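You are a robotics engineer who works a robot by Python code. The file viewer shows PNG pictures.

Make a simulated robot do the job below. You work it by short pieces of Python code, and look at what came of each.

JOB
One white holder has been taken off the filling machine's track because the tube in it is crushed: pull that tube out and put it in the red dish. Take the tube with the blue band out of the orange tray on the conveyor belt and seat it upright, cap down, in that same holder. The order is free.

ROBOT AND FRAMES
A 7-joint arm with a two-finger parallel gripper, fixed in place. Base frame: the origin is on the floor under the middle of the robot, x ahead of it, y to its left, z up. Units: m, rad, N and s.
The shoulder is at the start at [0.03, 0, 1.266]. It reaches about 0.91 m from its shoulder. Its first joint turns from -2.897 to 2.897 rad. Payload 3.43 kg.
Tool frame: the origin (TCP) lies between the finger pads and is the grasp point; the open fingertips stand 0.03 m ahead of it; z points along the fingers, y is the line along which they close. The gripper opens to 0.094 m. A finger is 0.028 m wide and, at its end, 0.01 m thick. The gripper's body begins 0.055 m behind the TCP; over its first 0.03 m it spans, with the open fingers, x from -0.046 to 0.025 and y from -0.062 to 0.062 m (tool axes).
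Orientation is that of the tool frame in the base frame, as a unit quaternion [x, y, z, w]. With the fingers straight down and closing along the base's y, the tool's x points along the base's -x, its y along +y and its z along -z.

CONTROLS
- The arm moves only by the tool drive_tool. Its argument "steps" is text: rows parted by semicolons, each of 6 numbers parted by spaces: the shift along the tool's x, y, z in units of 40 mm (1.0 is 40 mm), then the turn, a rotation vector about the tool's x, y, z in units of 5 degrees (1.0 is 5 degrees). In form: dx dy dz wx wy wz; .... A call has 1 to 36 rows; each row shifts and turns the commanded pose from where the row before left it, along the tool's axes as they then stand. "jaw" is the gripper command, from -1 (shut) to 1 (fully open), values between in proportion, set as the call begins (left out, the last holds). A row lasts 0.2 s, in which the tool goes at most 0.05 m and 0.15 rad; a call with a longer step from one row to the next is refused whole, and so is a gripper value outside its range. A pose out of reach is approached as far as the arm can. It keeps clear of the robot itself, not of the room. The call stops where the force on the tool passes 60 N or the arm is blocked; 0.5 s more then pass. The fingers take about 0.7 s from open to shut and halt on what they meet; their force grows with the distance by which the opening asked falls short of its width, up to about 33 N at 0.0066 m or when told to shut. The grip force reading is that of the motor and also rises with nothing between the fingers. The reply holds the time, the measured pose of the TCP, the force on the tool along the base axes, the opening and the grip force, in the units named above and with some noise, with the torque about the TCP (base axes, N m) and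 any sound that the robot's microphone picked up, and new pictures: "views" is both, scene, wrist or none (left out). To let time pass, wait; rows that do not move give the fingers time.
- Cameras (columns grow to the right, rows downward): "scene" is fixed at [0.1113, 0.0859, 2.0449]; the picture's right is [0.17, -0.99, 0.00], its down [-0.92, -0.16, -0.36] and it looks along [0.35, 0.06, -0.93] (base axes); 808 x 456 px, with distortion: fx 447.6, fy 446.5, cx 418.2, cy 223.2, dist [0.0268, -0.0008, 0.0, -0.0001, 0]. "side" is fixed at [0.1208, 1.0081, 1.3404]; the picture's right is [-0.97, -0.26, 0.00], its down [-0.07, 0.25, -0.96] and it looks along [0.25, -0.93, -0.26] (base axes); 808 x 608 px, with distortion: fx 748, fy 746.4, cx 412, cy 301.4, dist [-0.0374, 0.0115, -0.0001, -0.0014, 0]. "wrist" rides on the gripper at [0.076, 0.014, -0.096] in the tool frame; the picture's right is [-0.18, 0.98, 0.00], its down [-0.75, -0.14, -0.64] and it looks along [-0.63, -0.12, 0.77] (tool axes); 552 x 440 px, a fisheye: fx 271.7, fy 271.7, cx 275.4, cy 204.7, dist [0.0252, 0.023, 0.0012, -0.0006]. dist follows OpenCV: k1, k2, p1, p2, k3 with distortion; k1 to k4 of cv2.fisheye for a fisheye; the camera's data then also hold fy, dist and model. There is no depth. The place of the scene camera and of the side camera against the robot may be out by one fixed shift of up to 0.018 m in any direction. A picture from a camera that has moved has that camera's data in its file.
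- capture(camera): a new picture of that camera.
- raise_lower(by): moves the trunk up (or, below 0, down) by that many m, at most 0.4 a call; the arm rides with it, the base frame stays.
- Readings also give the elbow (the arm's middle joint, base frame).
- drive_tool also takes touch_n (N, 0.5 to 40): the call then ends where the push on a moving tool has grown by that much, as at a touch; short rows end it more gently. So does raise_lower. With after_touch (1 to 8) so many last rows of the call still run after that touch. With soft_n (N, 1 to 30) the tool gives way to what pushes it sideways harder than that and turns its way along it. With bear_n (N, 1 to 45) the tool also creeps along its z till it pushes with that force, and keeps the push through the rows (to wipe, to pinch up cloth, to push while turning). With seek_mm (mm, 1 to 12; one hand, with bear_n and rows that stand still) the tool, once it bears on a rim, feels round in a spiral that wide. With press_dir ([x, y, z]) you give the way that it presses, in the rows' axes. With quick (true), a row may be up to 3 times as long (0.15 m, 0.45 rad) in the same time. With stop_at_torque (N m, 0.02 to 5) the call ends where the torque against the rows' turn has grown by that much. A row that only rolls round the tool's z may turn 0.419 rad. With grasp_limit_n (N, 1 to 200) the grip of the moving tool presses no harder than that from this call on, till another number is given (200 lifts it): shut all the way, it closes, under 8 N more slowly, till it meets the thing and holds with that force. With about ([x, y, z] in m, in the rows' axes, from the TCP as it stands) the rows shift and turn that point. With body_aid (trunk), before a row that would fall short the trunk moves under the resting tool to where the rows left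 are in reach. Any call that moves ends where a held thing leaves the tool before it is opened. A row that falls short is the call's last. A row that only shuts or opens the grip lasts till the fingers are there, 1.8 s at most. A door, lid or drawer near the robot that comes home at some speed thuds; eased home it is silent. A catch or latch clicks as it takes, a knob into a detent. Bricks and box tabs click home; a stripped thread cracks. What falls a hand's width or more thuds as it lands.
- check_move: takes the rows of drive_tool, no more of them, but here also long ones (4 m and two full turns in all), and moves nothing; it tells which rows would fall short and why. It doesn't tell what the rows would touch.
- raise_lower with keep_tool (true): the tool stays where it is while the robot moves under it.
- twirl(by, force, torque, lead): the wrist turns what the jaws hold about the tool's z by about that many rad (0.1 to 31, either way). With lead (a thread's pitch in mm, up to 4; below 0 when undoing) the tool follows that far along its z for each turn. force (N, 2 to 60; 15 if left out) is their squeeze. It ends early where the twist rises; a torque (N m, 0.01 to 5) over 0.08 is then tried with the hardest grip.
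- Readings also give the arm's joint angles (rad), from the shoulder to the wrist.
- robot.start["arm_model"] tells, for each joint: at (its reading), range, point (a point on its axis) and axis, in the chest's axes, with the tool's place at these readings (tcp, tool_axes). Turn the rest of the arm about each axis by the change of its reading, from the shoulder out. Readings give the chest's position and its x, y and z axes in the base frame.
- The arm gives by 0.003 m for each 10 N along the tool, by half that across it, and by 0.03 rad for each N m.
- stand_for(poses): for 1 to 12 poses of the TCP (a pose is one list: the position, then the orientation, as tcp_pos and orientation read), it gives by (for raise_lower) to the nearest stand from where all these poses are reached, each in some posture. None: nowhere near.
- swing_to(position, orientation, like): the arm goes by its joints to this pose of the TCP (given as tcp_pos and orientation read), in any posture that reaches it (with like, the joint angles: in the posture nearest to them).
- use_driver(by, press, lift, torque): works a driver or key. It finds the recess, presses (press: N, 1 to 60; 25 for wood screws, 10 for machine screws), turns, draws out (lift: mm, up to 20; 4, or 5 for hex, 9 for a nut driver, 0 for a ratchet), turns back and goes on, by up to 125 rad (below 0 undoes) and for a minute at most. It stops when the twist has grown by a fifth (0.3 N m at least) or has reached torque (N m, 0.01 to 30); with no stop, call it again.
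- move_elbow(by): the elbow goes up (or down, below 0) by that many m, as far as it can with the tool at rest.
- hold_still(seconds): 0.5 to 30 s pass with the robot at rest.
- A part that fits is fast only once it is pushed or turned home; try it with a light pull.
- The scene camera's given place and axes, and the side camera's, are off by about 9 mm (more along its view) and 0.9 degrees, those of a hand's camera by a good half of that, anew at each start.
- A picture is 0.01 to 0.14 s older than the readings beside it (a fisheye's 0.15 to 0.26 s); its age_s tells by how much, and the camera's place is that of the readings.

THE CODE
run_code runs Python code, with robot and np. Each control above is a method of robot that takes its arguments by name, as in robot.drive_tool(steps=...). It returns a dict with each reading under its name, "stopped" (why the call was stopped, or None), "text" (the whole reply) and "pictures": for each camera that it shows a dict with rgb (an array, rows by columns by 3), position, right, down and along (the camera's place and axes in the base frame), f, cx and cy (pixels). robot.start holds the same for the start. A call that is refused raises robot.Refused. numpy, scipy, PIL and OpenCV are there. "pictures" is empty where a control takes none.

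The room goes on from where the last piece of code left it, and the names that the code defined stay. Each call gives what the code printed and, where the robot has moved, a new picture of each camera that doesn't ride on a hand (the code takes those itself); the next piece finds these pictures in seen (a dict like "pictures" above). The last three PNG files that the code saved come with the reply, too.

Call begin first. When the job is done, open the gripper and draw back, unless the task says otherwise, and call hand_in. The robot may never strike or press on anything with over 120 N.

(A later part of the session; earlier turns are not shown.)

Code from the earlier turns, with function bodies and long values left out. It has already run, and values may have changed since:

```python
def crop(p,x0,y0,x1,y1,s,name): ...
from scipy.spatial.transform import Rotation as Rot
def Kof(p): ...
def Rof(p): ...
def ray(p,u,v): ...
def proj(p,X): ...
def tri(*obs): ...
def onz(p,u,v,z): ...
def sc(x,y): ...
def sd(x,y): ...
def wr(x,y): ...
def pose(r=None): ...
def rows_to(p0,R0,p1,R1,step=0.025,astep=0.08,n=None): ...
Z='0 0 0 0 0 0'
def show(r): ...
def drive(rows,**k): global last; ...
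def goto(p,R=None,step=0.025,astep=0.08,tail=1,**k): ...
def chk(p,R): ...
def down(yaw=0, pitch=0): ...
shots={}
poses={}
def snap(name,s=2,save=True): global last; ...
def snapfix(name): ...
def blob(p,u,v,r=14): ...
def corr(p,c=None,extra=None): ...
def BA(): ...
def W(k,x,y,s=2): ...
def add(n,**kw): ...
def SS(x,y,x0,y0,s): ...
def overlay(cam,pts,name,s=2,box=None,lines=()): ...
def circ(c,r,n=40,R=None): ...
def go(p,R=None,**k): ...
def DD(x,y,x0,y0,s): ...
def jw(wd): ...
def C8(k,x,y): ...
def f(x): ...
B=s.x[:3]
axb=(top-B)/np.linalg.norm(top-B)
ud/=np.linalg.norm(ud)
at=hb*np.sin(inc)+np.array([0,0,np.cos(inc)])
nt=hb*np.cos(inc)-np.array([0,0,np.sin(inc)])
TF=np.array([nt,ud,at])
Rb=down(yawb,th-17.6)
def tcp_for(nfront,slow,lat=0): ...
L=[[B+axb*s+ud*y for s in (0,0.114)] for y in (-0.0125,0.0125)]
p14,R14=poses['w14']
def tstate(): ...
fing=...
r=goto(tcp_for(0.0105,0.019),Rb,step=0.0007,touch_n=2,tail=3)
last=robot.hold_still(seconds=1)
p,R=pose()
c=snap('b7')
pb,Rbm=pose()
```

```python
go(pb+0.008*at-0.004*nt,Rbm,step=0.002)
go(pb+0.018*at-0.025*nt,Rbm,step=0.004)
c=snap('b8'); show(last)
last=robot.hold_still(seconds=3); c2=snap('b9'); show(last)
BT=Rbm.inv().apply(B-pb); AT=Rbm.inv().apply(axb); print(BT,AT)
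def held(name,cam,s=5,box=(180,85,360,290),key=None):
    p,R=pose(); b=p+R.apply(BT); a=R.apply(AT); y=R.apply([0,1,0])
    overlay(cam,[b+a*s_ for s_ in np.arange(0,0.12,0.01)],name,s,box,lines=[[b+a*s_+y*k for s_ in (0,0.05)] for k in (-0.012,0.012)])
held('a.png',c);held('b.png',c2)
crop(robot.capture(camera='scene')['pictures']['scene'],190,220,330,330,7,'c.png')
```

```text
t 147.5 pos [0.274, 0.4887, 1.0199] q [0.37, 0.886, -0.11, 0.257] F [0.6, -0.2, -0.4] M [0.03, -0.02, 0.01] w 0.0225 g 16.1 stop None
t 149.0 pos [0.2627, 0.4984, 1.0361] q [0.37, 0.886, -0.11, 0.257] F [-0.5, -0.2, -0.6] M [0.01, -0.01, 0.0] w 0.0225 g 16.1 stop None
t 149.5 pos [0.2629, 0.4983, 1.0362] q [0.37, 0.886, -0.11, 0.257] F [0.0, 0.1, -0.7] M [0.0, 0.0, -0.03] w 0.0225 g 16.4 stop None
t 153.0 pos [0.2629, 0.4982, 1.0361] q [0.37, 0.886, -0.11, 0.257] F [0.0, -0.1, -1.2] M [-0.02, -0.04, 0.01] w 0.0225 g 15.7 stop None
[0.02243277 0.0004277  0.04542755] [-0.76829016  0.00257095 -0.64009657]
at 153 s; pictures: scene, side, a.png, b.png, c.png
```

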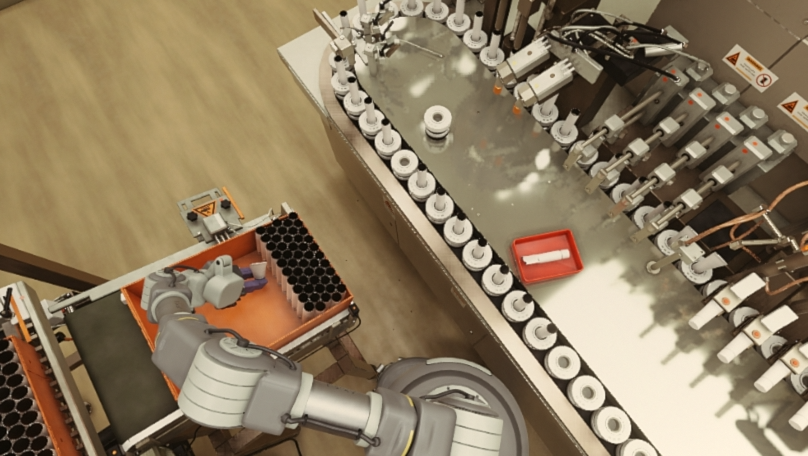

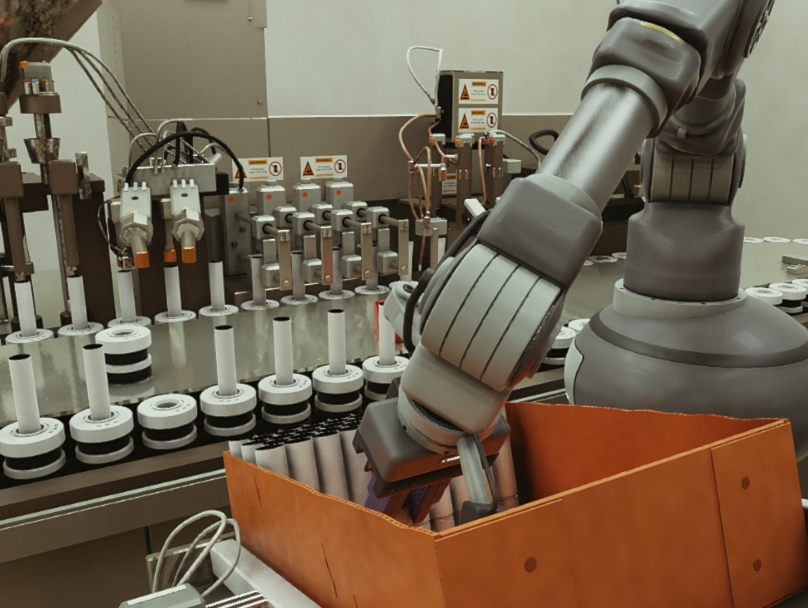

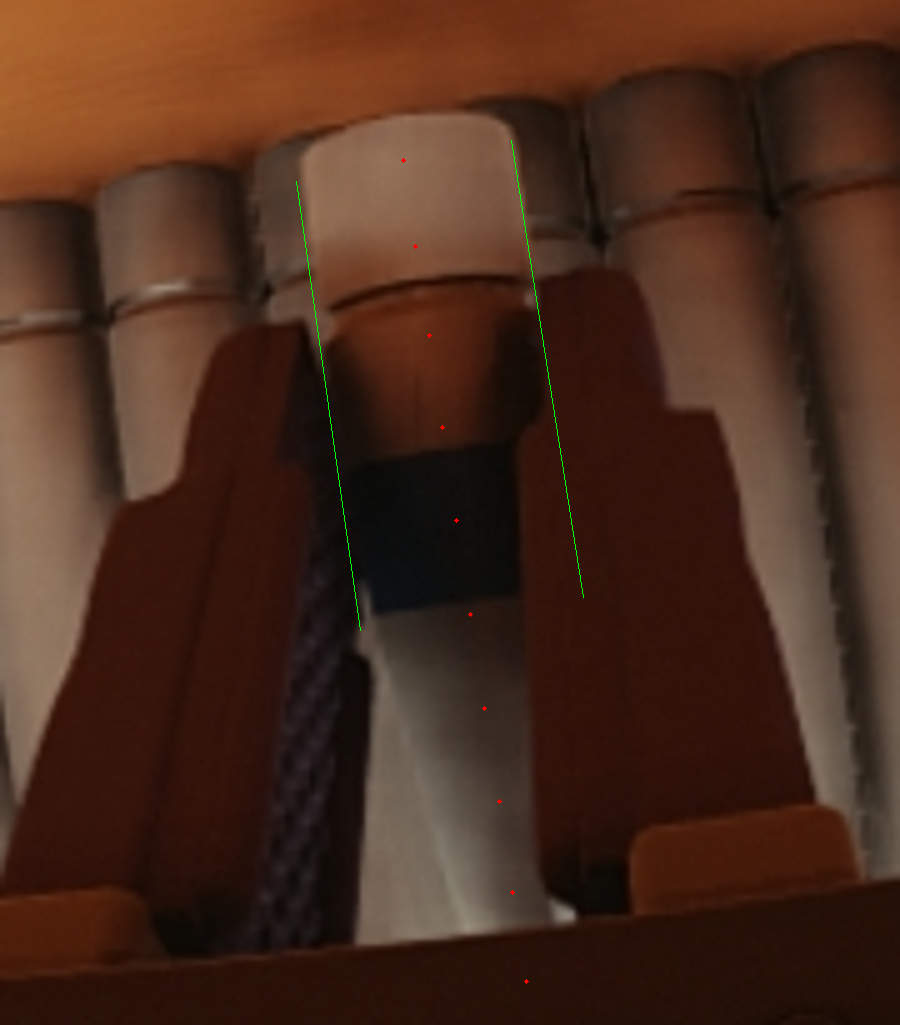

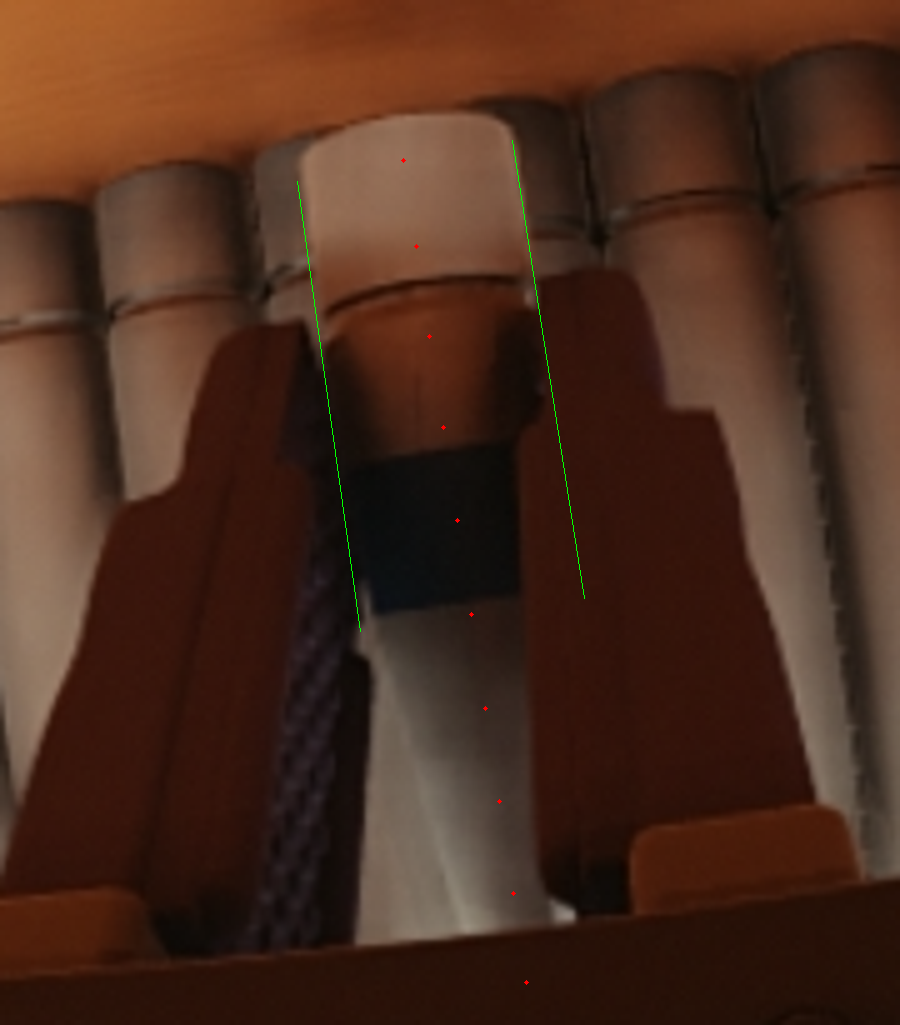

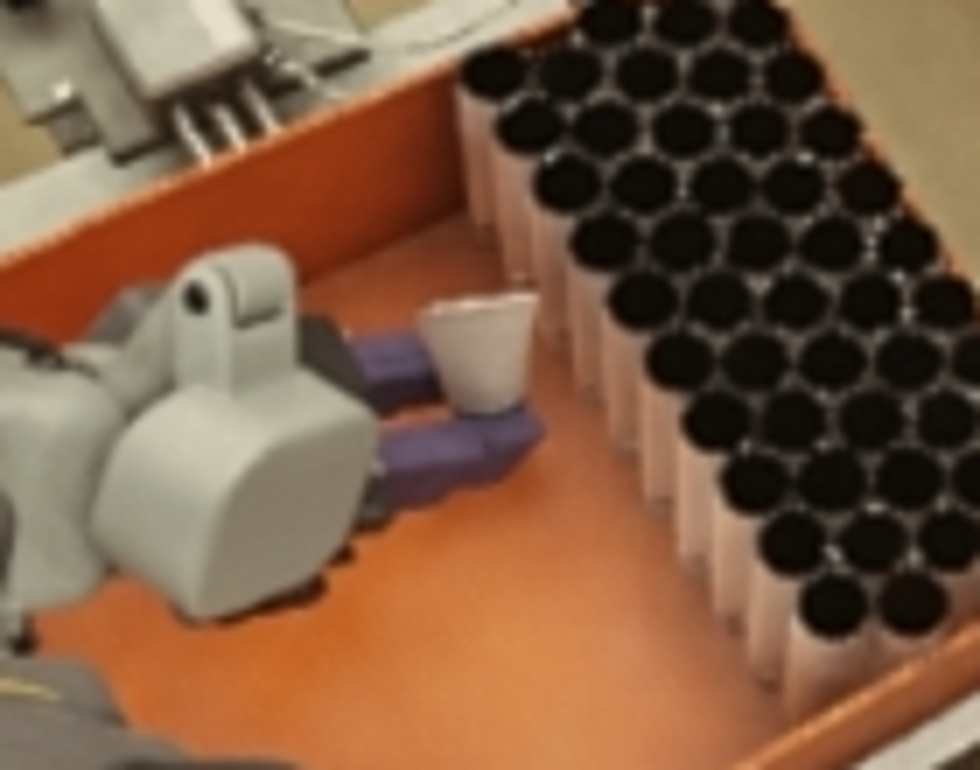

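```python
BT=BT-0.0014*AT
p,R=pose()
go(p+0.14*at,R,step=0.008)
c=snap('b10'); held('a.png',c)
Ru=down(0,50.2)
t=chk([0.33,0.46,1.19],Ru); print(t)
go([0.33,0.46,1.19],Ru,step=0.01,astep=0.04); c=snap('b11'); held('b.png',c); print(last['joint angles'],last['elbow'])
sdc=robot.capture(camera='side')['pictures']['side']; p,R=pose()
overlay(sdc,[p+R.apply(BT+AT*s_) for s_ in np.arange(0,0.12,0.01)],'c.png',3,(240,180,540,480))
```

```text
t 157.1 pos [0.2914, 0.4678, 1.1706] q [0.37, 0.886, -0.11, 0.257] F [0.6, 0.4, -1.0] M [-0.04, -0.03, -0.03] w 0.0225 g 15.8 stop None
every row is in reach
t 162.5 pos [0.3308, 0.4594, 1.1891] q [0.003, 0.904, 0.002, 0.427] F [0.0, -0.9, -0.2] M [0.0, 0.01, 0.02] w 0.0225 g 16.3 stop None
[-1.719, 0.663, -0.597, 1.845, -0.902, 0.63, 2.011] [0.0146, 0.2502, 1.5325]
at 163 s; pictures: scene, side, b11.png, b.png, c.png
```

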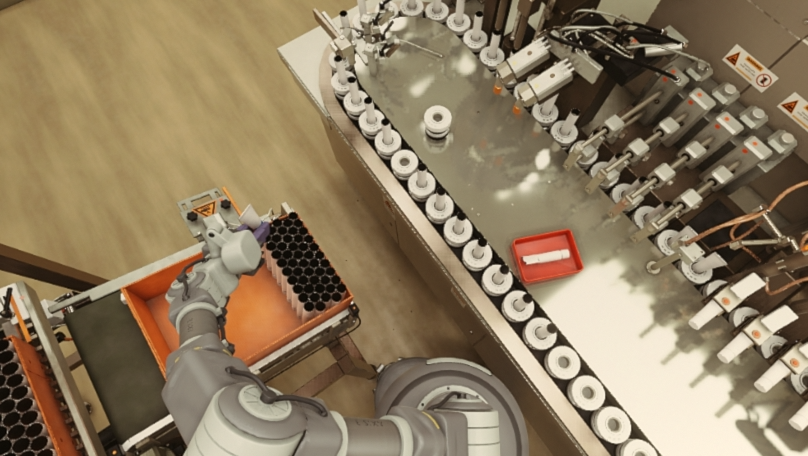

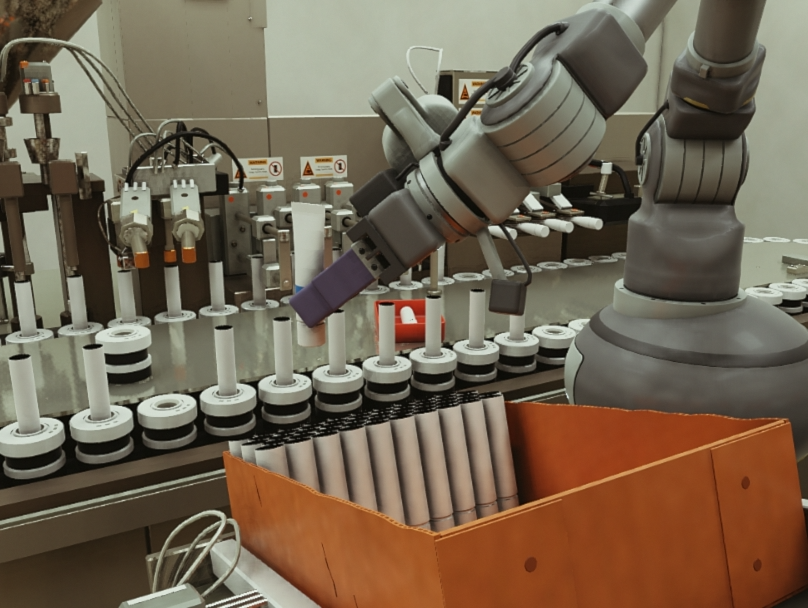

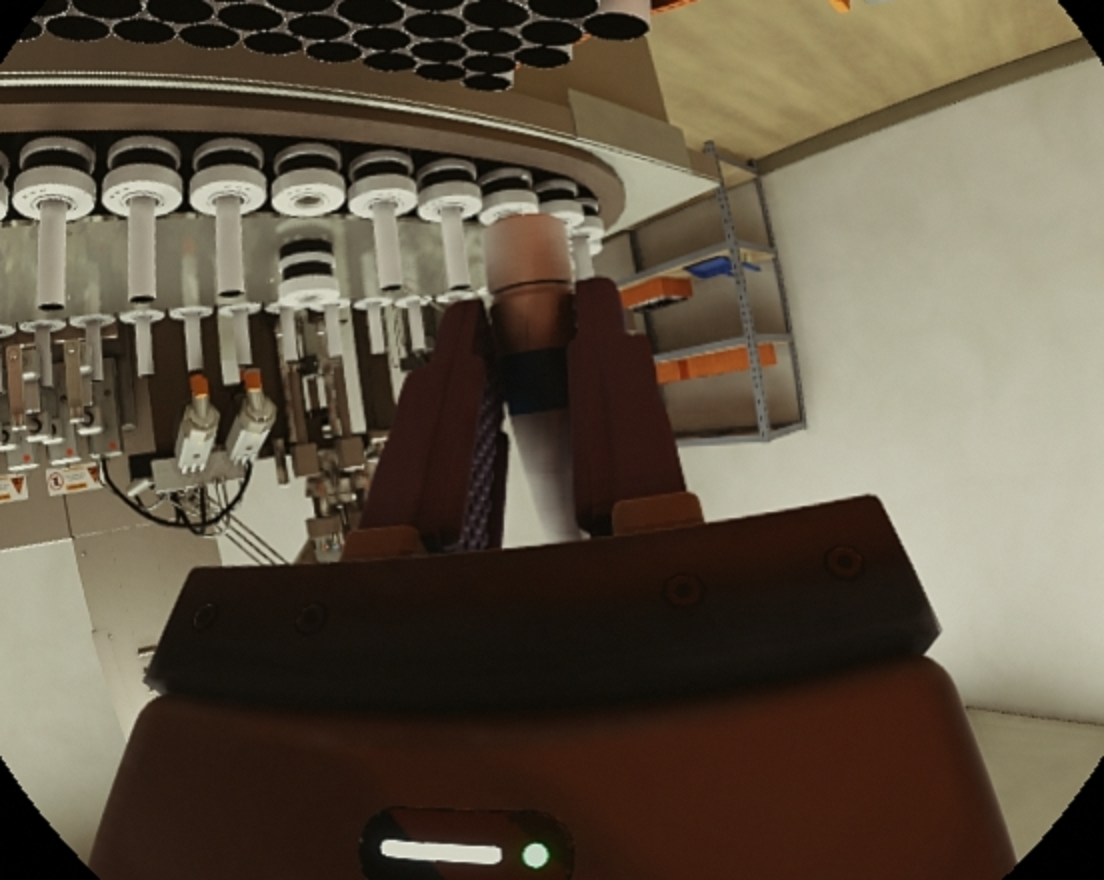

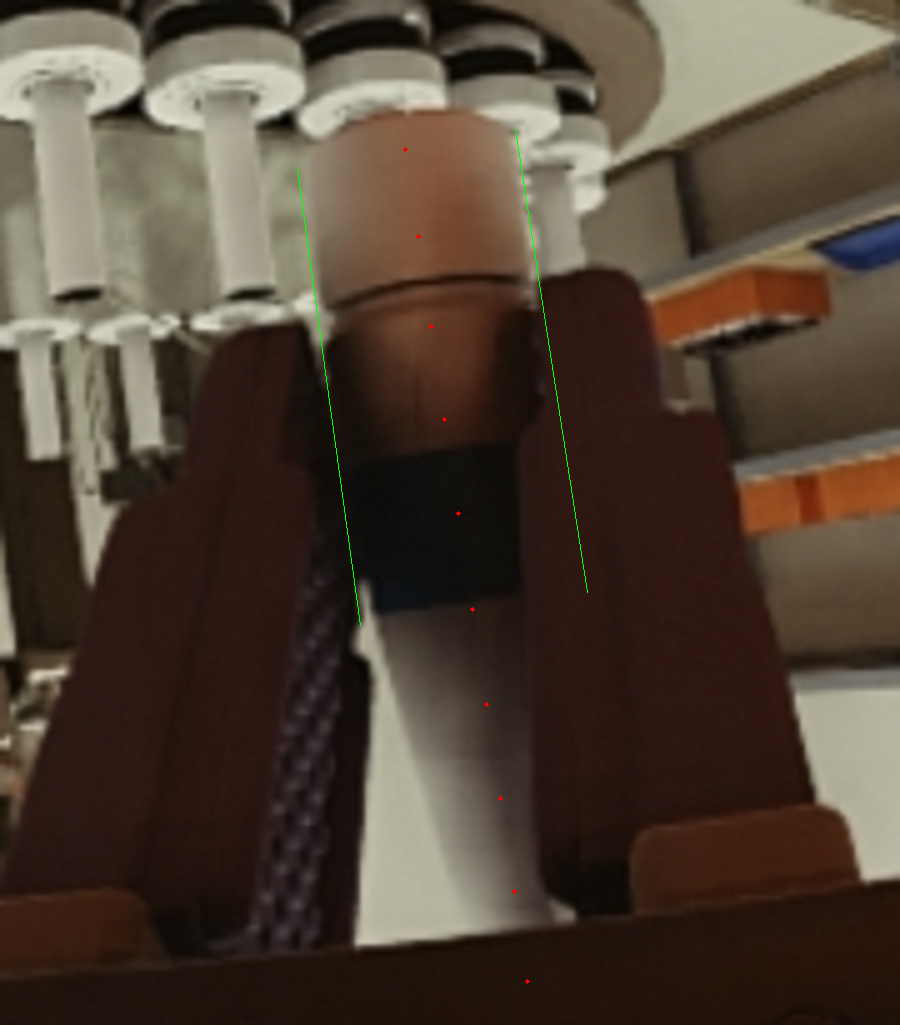

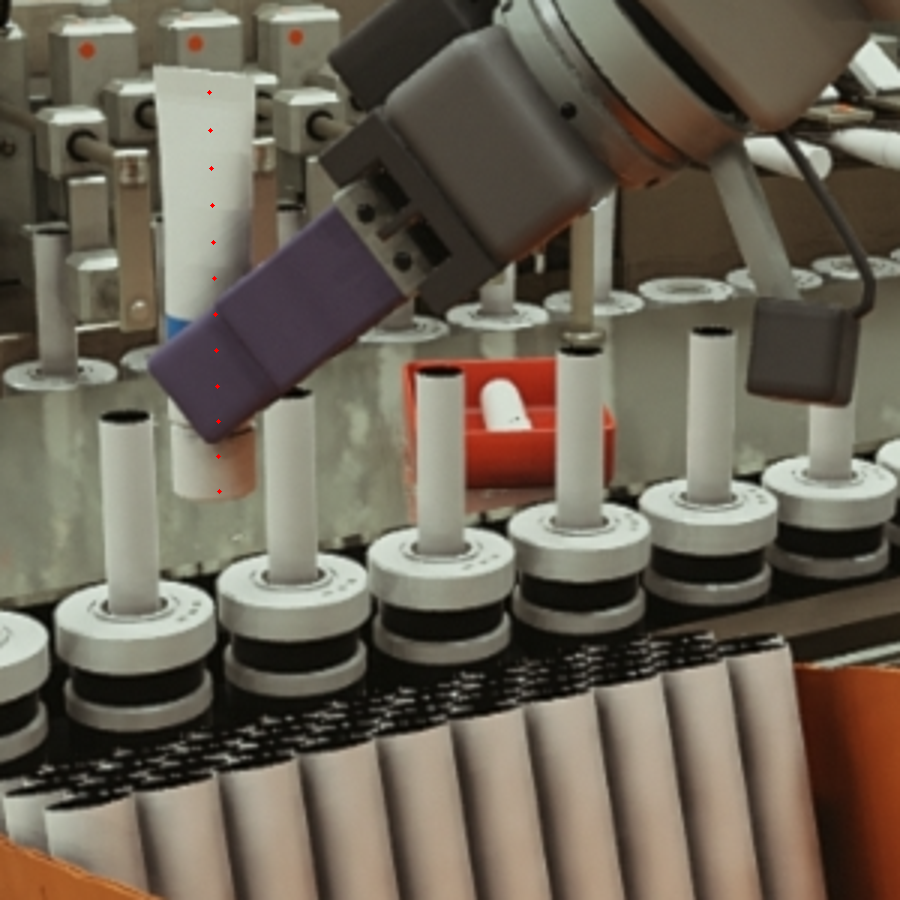

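```python
def upright(yaw):
    R=down(yaw,50.2); a=R.apply(AT); v=np.cross(a,[0,0,1]); return Rot.from_rotvec(v)*R
Rh=upright(35); H=np.array([0.7783,0.1422,1.014])
def tcp_h(dz,R=None): return H+[0,0,dz]-(R or Rh).apply(BT)
print(tcp_h(0))
for p,R in [([0.52,0.27,1.17],upright(5)),([0.66,0.12,1.16],upright(20)),(tcp_h(0.06),Rh)]:
    t=chk(p,R);print(t)
    if 'every' not in t: break
    go(p,R,step=0.012,astep=0.04); print(last['joint angles'],last['elbow'])
c=snap('h1'); held('b.png',c)
```

```text
[0.76178621 0.12996944 1.06171179]
every row is in reach
t 168.0 pos [0.5213, 0.2707, 1.1687] q [-0.04, 0.904, 0.019, 0.424] F [0.1, 0.2, -0.7] M [-0.03, 0.0, 0.01] w 0.0225 g 16.7 stop None
[-1.581, 1.042, -1.292, 2.068, -1.068, -0.41, 2.033] [0.0616, 0.3197, 1.4404]
every row is in reach
t 172.2 pos [0.6585, 0.121, 1.161] q [-0.156, 0.892, 0.075, 0.417] F [0.1, -0.4, -0.5] M [0.01, 0.03, 0.02] w 0.0225 g 16.0 stop None
[-0.965, 1.175, -1.295, 1.831, -0.951, -0.995, 1.588] [0.2544, 0.2581, 1.3959]
every row is in reach
t 175.4 pos [0.7642, 0.1293, 1.124] q [-0.273, 0.863, 0.13, 0.406] F [-0.6, -1.2, 0.0] M [-0.03, -0.01, 0.04] w 0.0226 g 16.4 stop None
[-0.632, 1.346, -1.206, 1.285, -0.974, -1.098, 1.602] [0.3391, 0.1855, 1.3332]
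at 176 s; pictures: scene, side, h1.png, b.png
```

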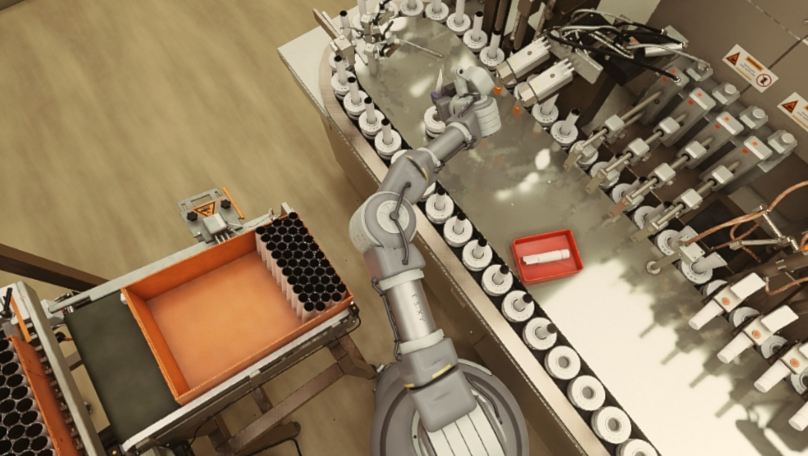

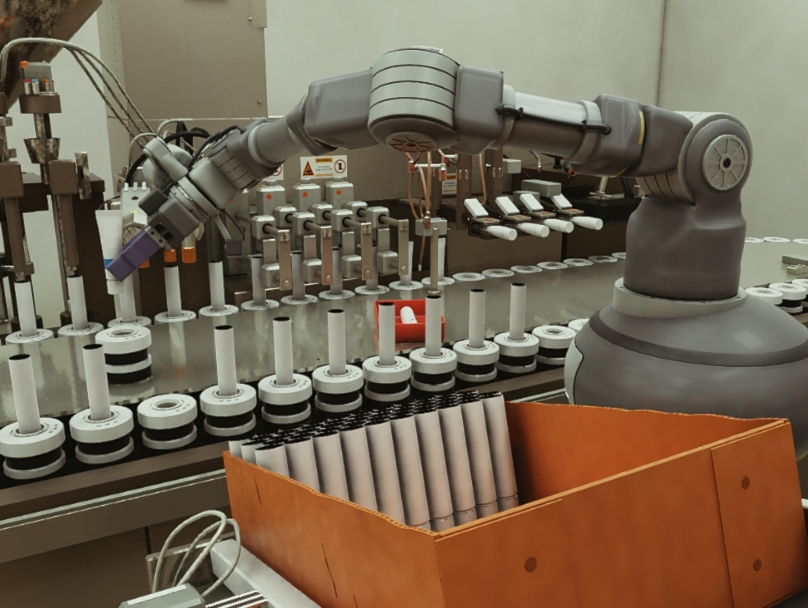

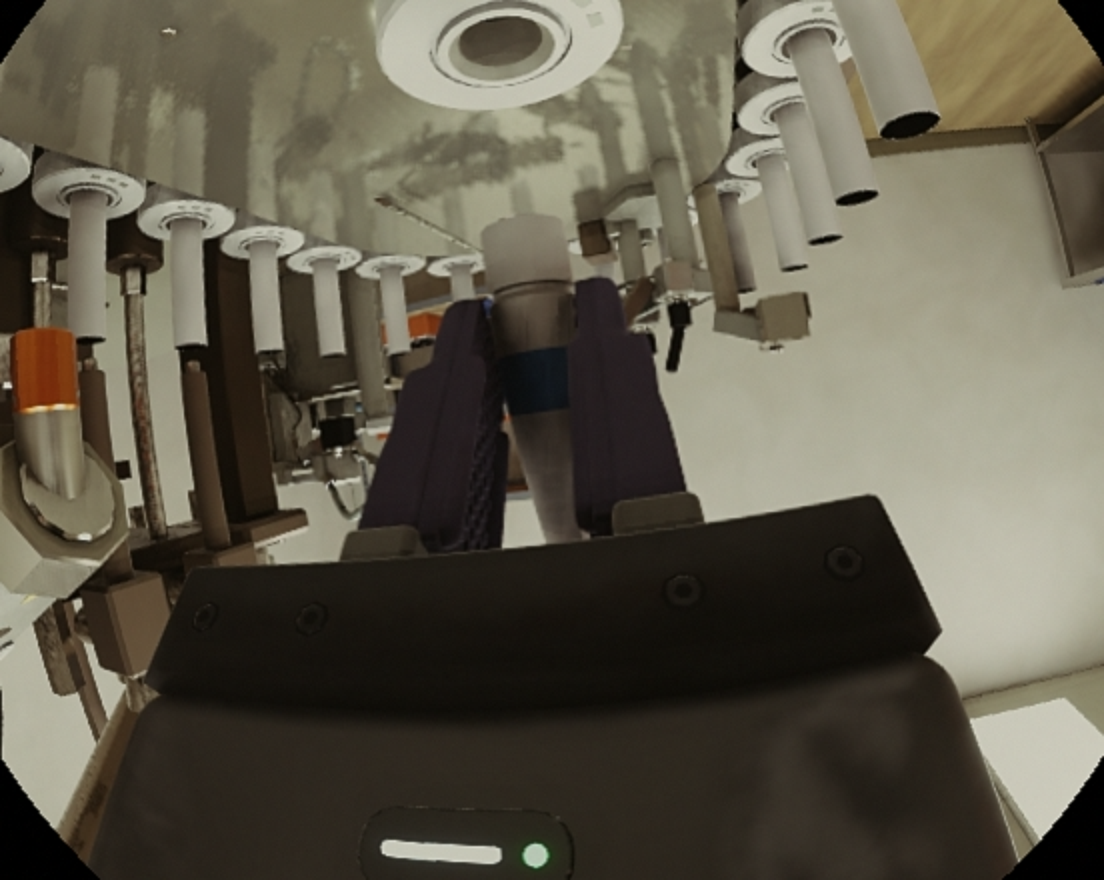

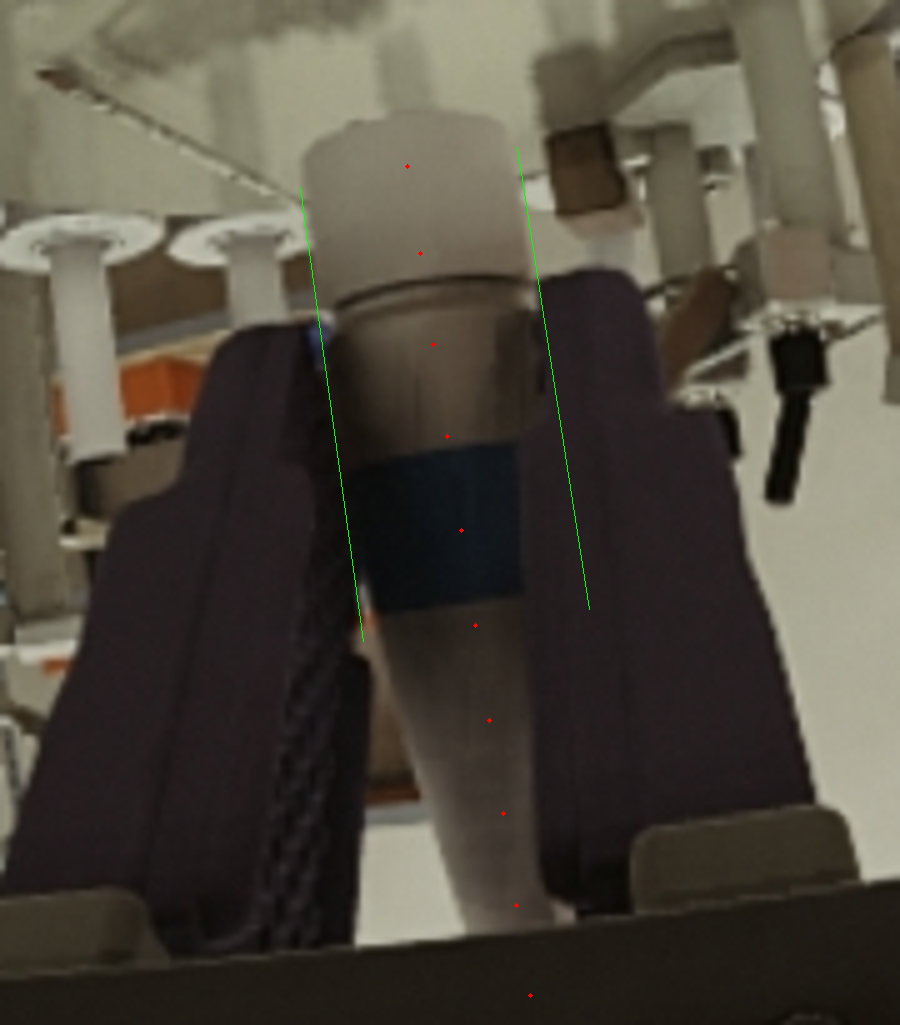

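```python
# tool pose from the picture's own camera data
Rct=[];tct=[]
for k in ['w1','w2','w3','w4','w5','w6','w7','b1','b2','b3','b9']:
    p,R=poses[k]; Rct.append(R.as_matrix().T@Rof(shots[k]).T); tct.append(R.inv().apply(shots[k]['position']-p))
Rct=Rot.from_matrix(np.array(Rct)).mean(); tct=np.median(tct,0); print(tct)
def cpose(c):
    R=Rot.from_matrix(Rof(c).T)*Rct.inv(); return c['position']-R.apply(tct),R
def align(nm):
    c=snap(nm,save=False); p,R=cpose(c); b=p+R.apply(BT); a=R.apply(AT)
    hh=np.array([np.cos(np.radians(35)),np.sin(np.radians(35)),0]); ll=np.array([-hh[1],hh[0],0])
    print('cap-hole fwd,left,up',np.array([(b-H)@hh,(b-H)@ll,(b-H)[2]]).round(4),'tilt',np.degrees([a@hh,a@ll]).round(2),'pose diff',(p-pose()[0]).round(4))
    overlay(c,[b+a*s_ for s_ in np.arange(0,0.06,0.01)]+[H],'a.png',5,(160,20,360,220),lines=[circ(H,0.0365),circ(H,0.0165),circ(b,0.0118)])
    crop(c,160,20,360,220,5,'b.png')
    sdc=robot.capture(camera='side')['pictures']['side']
    overlay(sdc,[b+a*s_ for s_ in np.arange(0,0.12,0.01)]+[H],'c.png',6,(60,230,200,390),lines=[circ(H,0.0365)])
go(tcp_h(0.012),Rh,step=0.005,touch_n=3,tail=3); print(last['joint angles'],last['elbow'])
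align('h2')
```

```text
[ 0.07645522  0.01482182 -0.09591638]
t 178.9 pos [0.7604, 0.1295, 1.0721] q [-0.272, 0.863, 0.129, 0.405] F [0.3, -0.7, -0.5] M [0.01, 0.02, 0.03] w 0.0226 g 16.2 stop None
[-0.625, 1.401, -1.154, 1.288, -0.909, -1.065, 1.534] [0.3442, 0.1817, 1.3067]
cap-hole fwd,left,up [-0.0009  0.0005  0.01  ] tilt [-0.07 -0.02] pose diff [ 0.0004  0.0004 -0.0004]
at 179 s; pictures: scene, side, a.png, b.png, c.png
```

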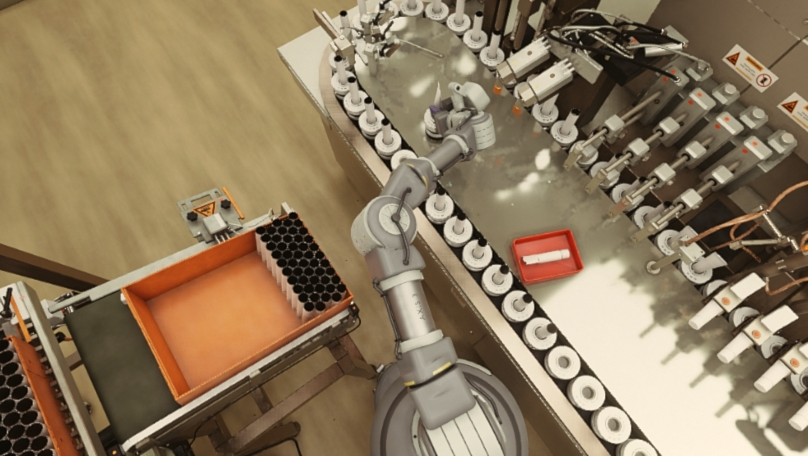

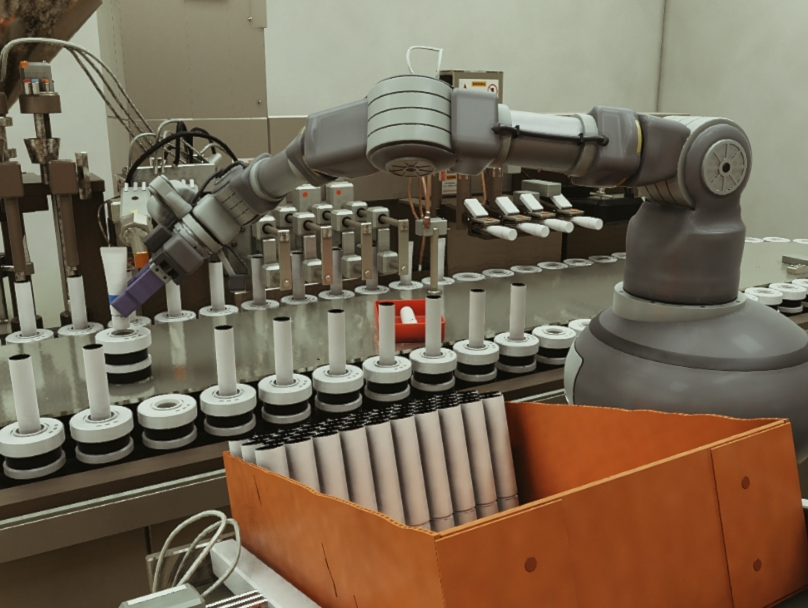

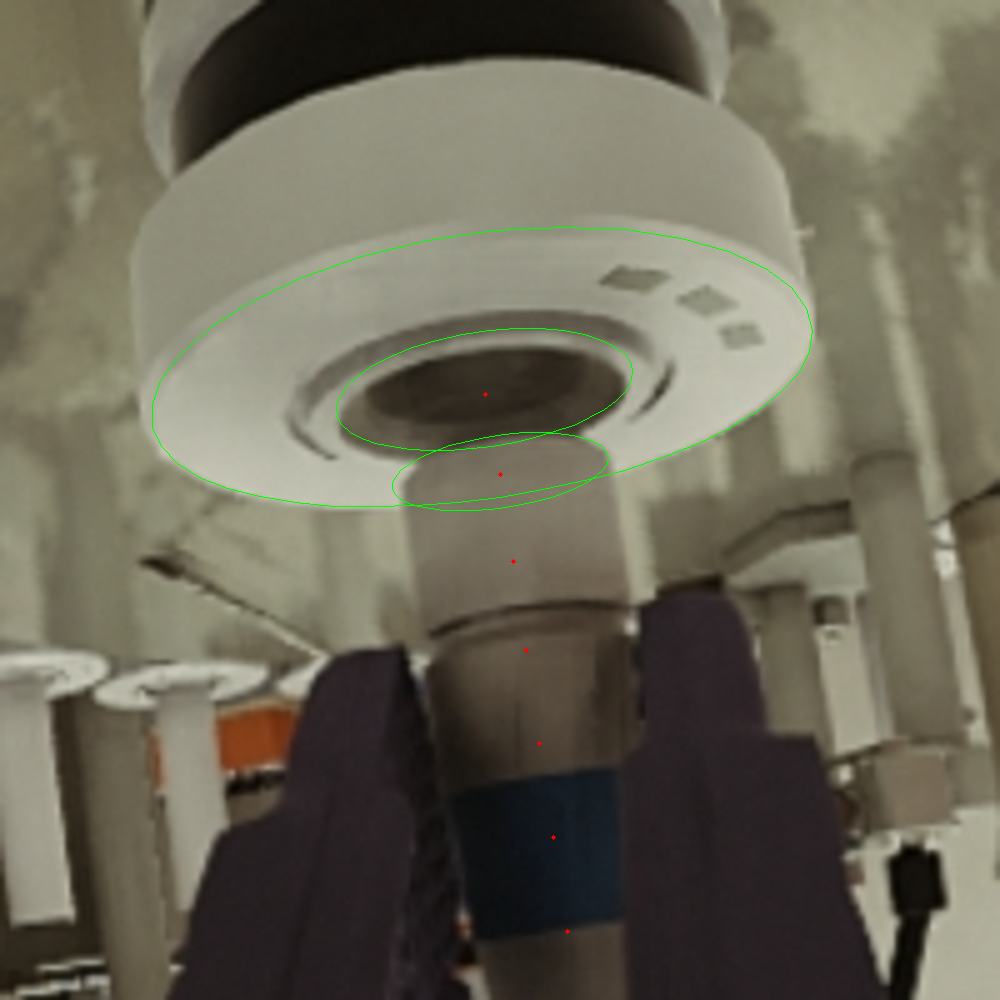

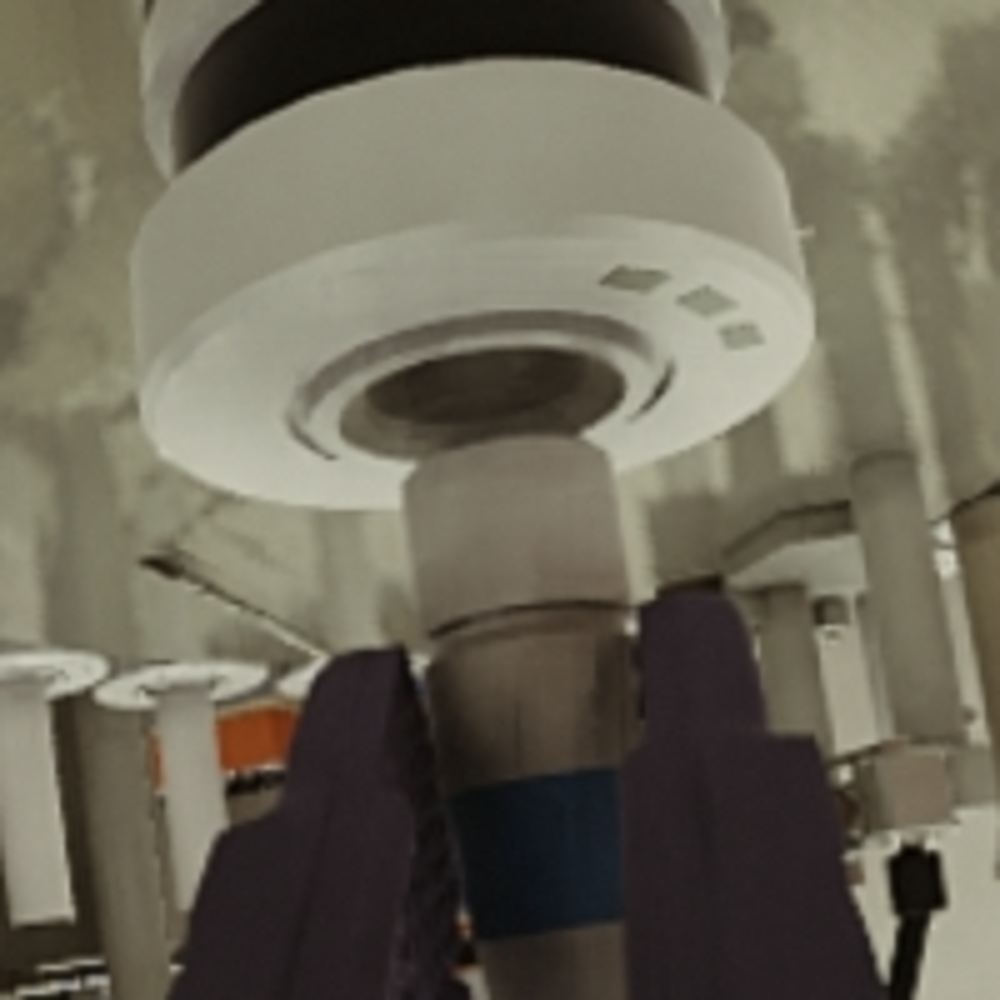

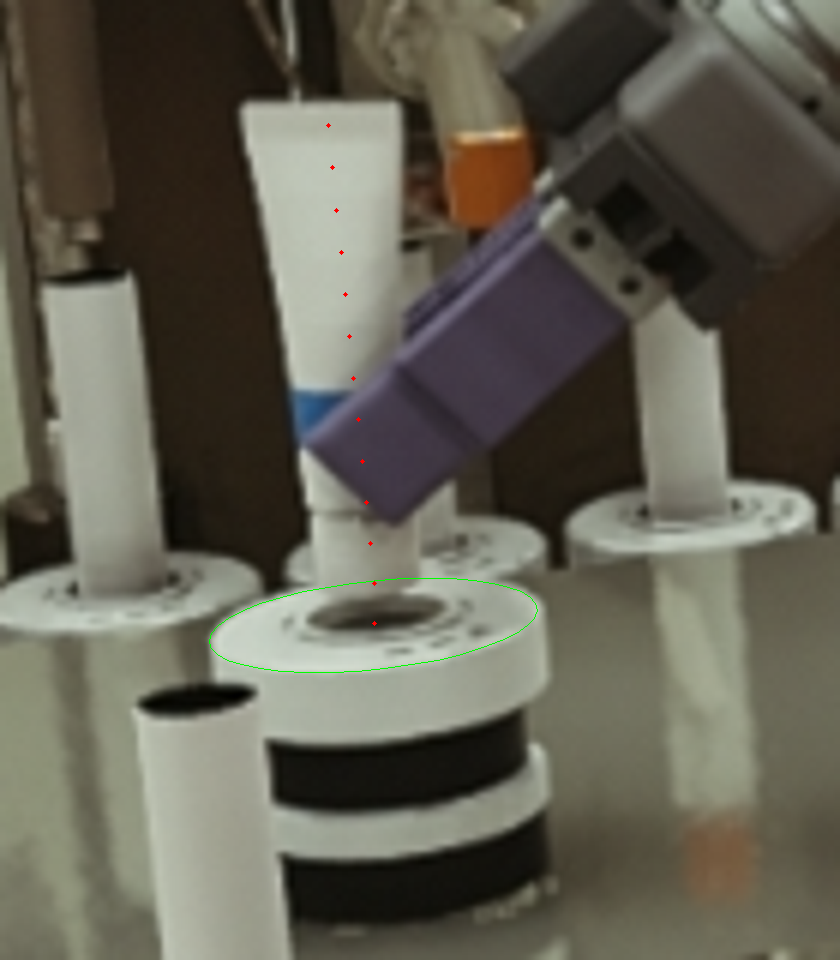

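```python
hh=np.array([np.cos(np.radians(35)),np.sin(np.radians(35)),0]); ll=np.array([-hh[1],hh[0],0])
p,R=pose()
go(p-0.0017*hh-0.0011*ll+[0,0,-0.009],R,step=0.0015,touch_n=2,tail=3)
align('h3')
```

```text
t 181.6 pos [0.76, 0.1305, 1.0633] q [-0.272, 0.863, 0.129, 0.405] F [0.2, 0.0, -0.7] M [0.03, 0.02, 0.02] w 0.0226 g 16.5 stop None
cap-hole fwd,left,up [-0.0007 -0.001   0.0027] tilt [-0.17 -0.05] pose diff [ 0.0017 -0.0019  0.0011]
at 182 s; pictures: scene, side, a.png, b.png, c.png
```

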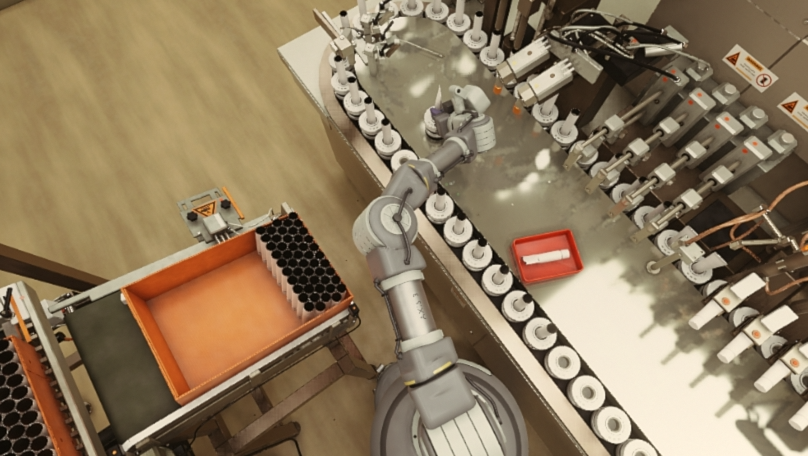

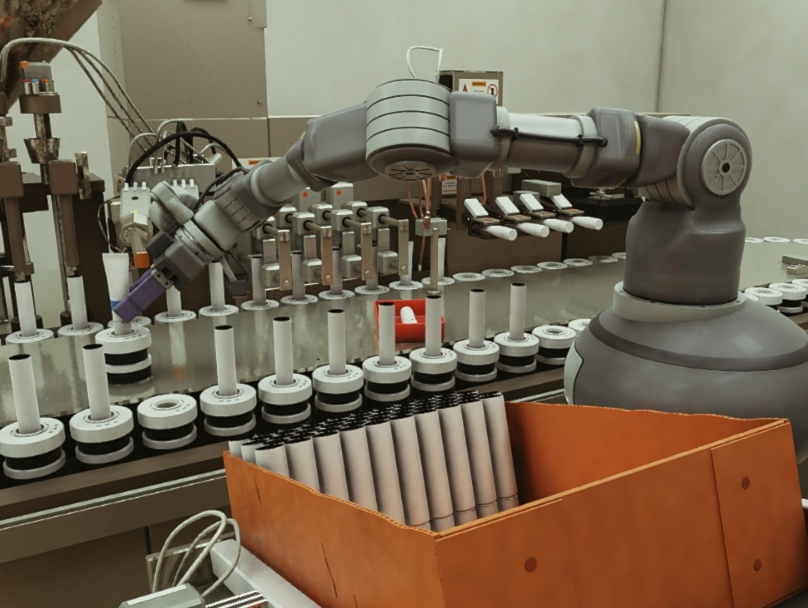

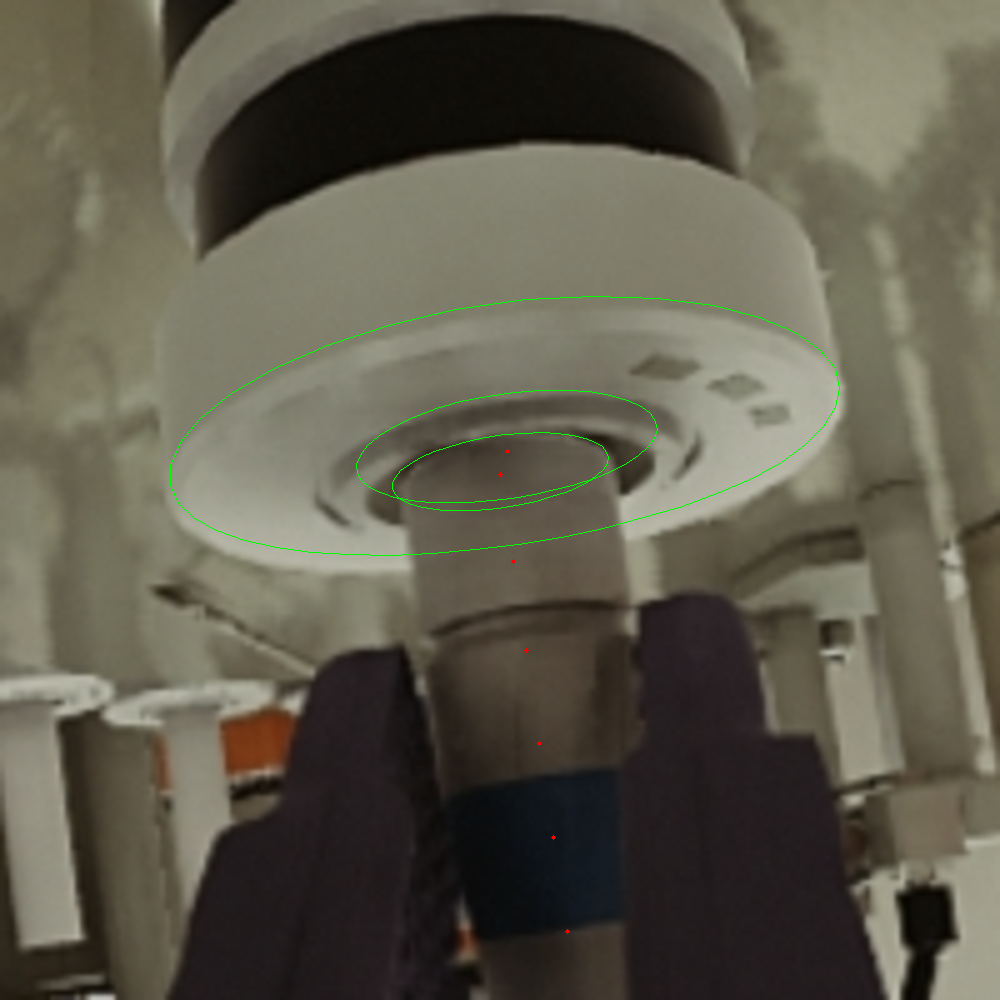

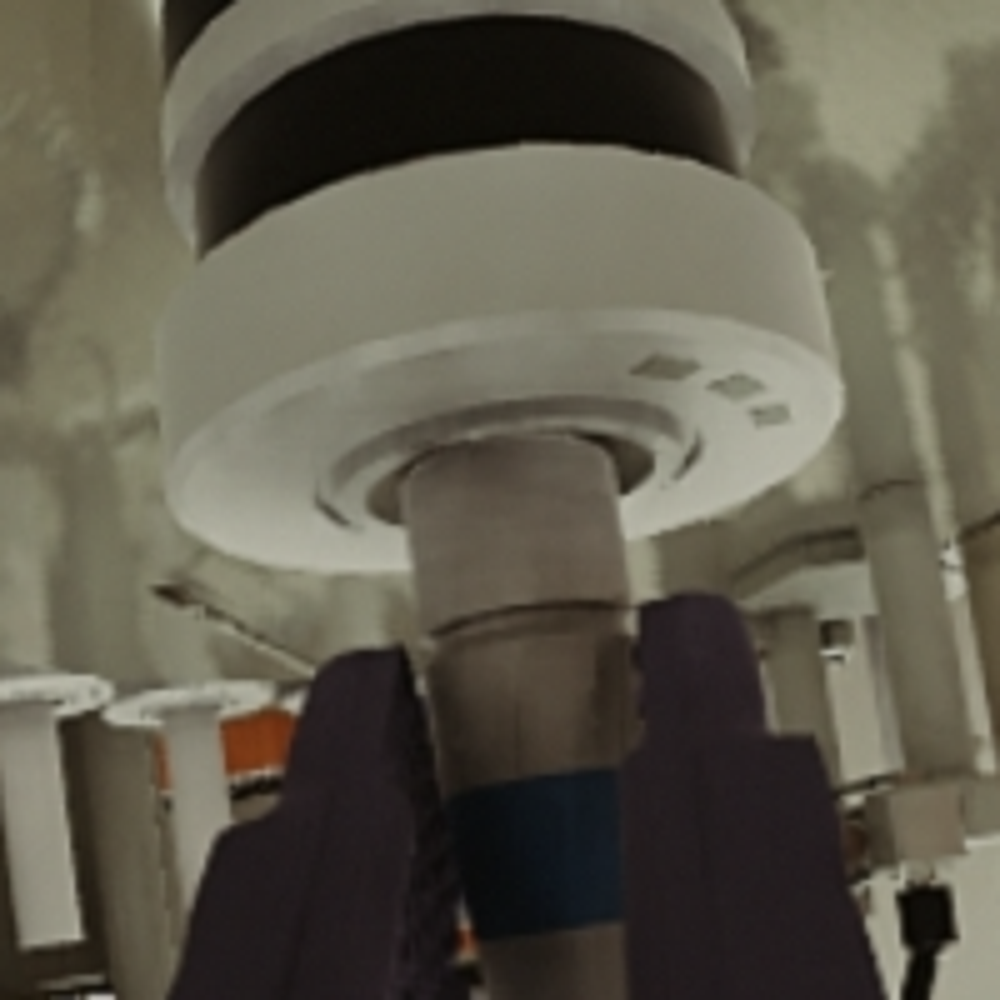

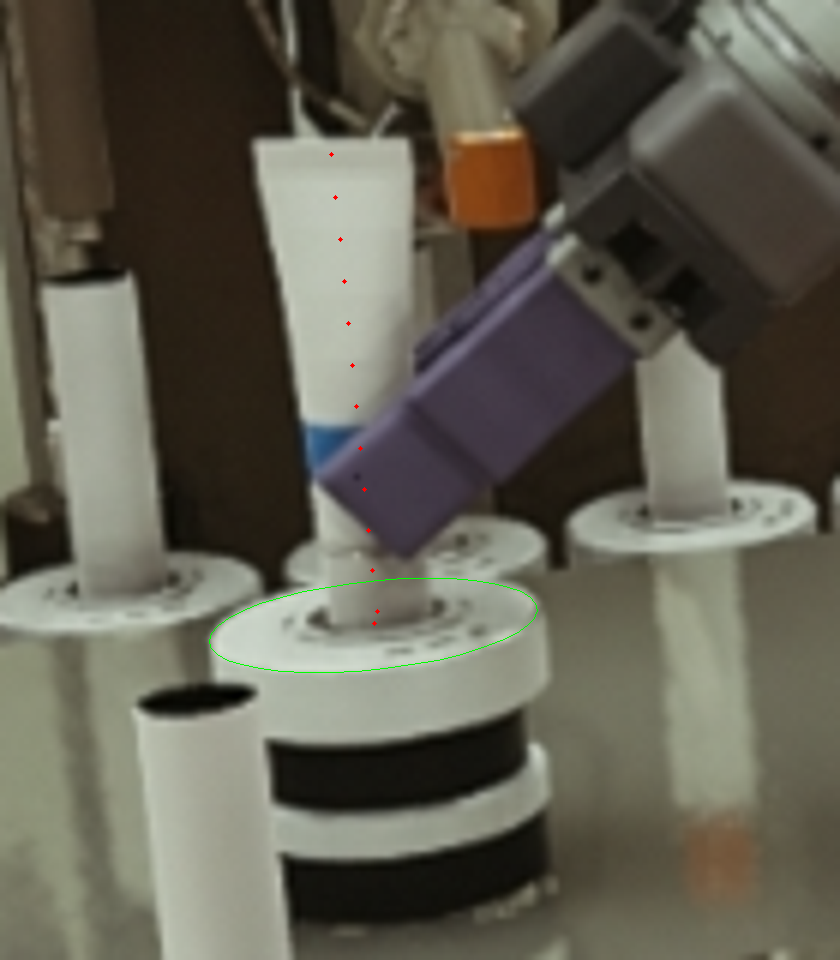

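```python
p,R=pose()
r=goto(p+[0,0,-0.0155],R,step=0.001,touch_n=2.5,tail=3); print(r['text'])
align('h4'); show(last); print(last['mean force'])
```

```text
t 186.1 pos [0.7612, 0.1288, 1.0491] q [-0.272, 0.865, 0.129, 0.402] F [-0.1, -0.6, -0.3] M [0.02, 0.0, 0.01] w 0.0226 g 16.6 stop None
t: 186.1
tcp_pos: [0.7612, 0.1288, 1.0491]
orientation: [-0.272, 0.865, 0.129, 0.402]
contact_force: [-0.1, -0.6, -0.3]
mean force: [-0.04, -0.08, -0.45]
moment: [0.02, 0.0, 0.01]
width: 0.0226
grip_force: 16.6
joint angles: [-0.607, 1.431, -1.126, 1.267, -0.892, -1.047, 1.511]
elbow: [0.3471, 0.1819, 1.2955]
joints allow a turn about the tool's z of: [1.745, -5.061]
trunk travel left (down, up): [-0.269, 0.321]
chest position: [-0.0, 0.0008, 1.2597]
chest axes: [[1.0, 0.0, -0.0004], [0.0, 1.0, -0.0001], [0.0004, 0.0001, 1.0]]
cap-hole fwd,left,up [-0.0027 -0.0004 -0.0131] tilt [ 0.28 -0.08] pose diff [-0.0011 -0.0008 -0.0005]
t 186.7 pos [0.7612, 0.1289, 1.0492] q [-0.272, 0.865, 0.129, 0.402] F [-0.1, -0.2, -1.6] M [0.02, 0.0, 0.02] w 0.0226 g 16.0 stop None
[-0.16, 0.15, -0.17]
at 187 s; pictures: scene, side, a.png, b.png, c.png
```

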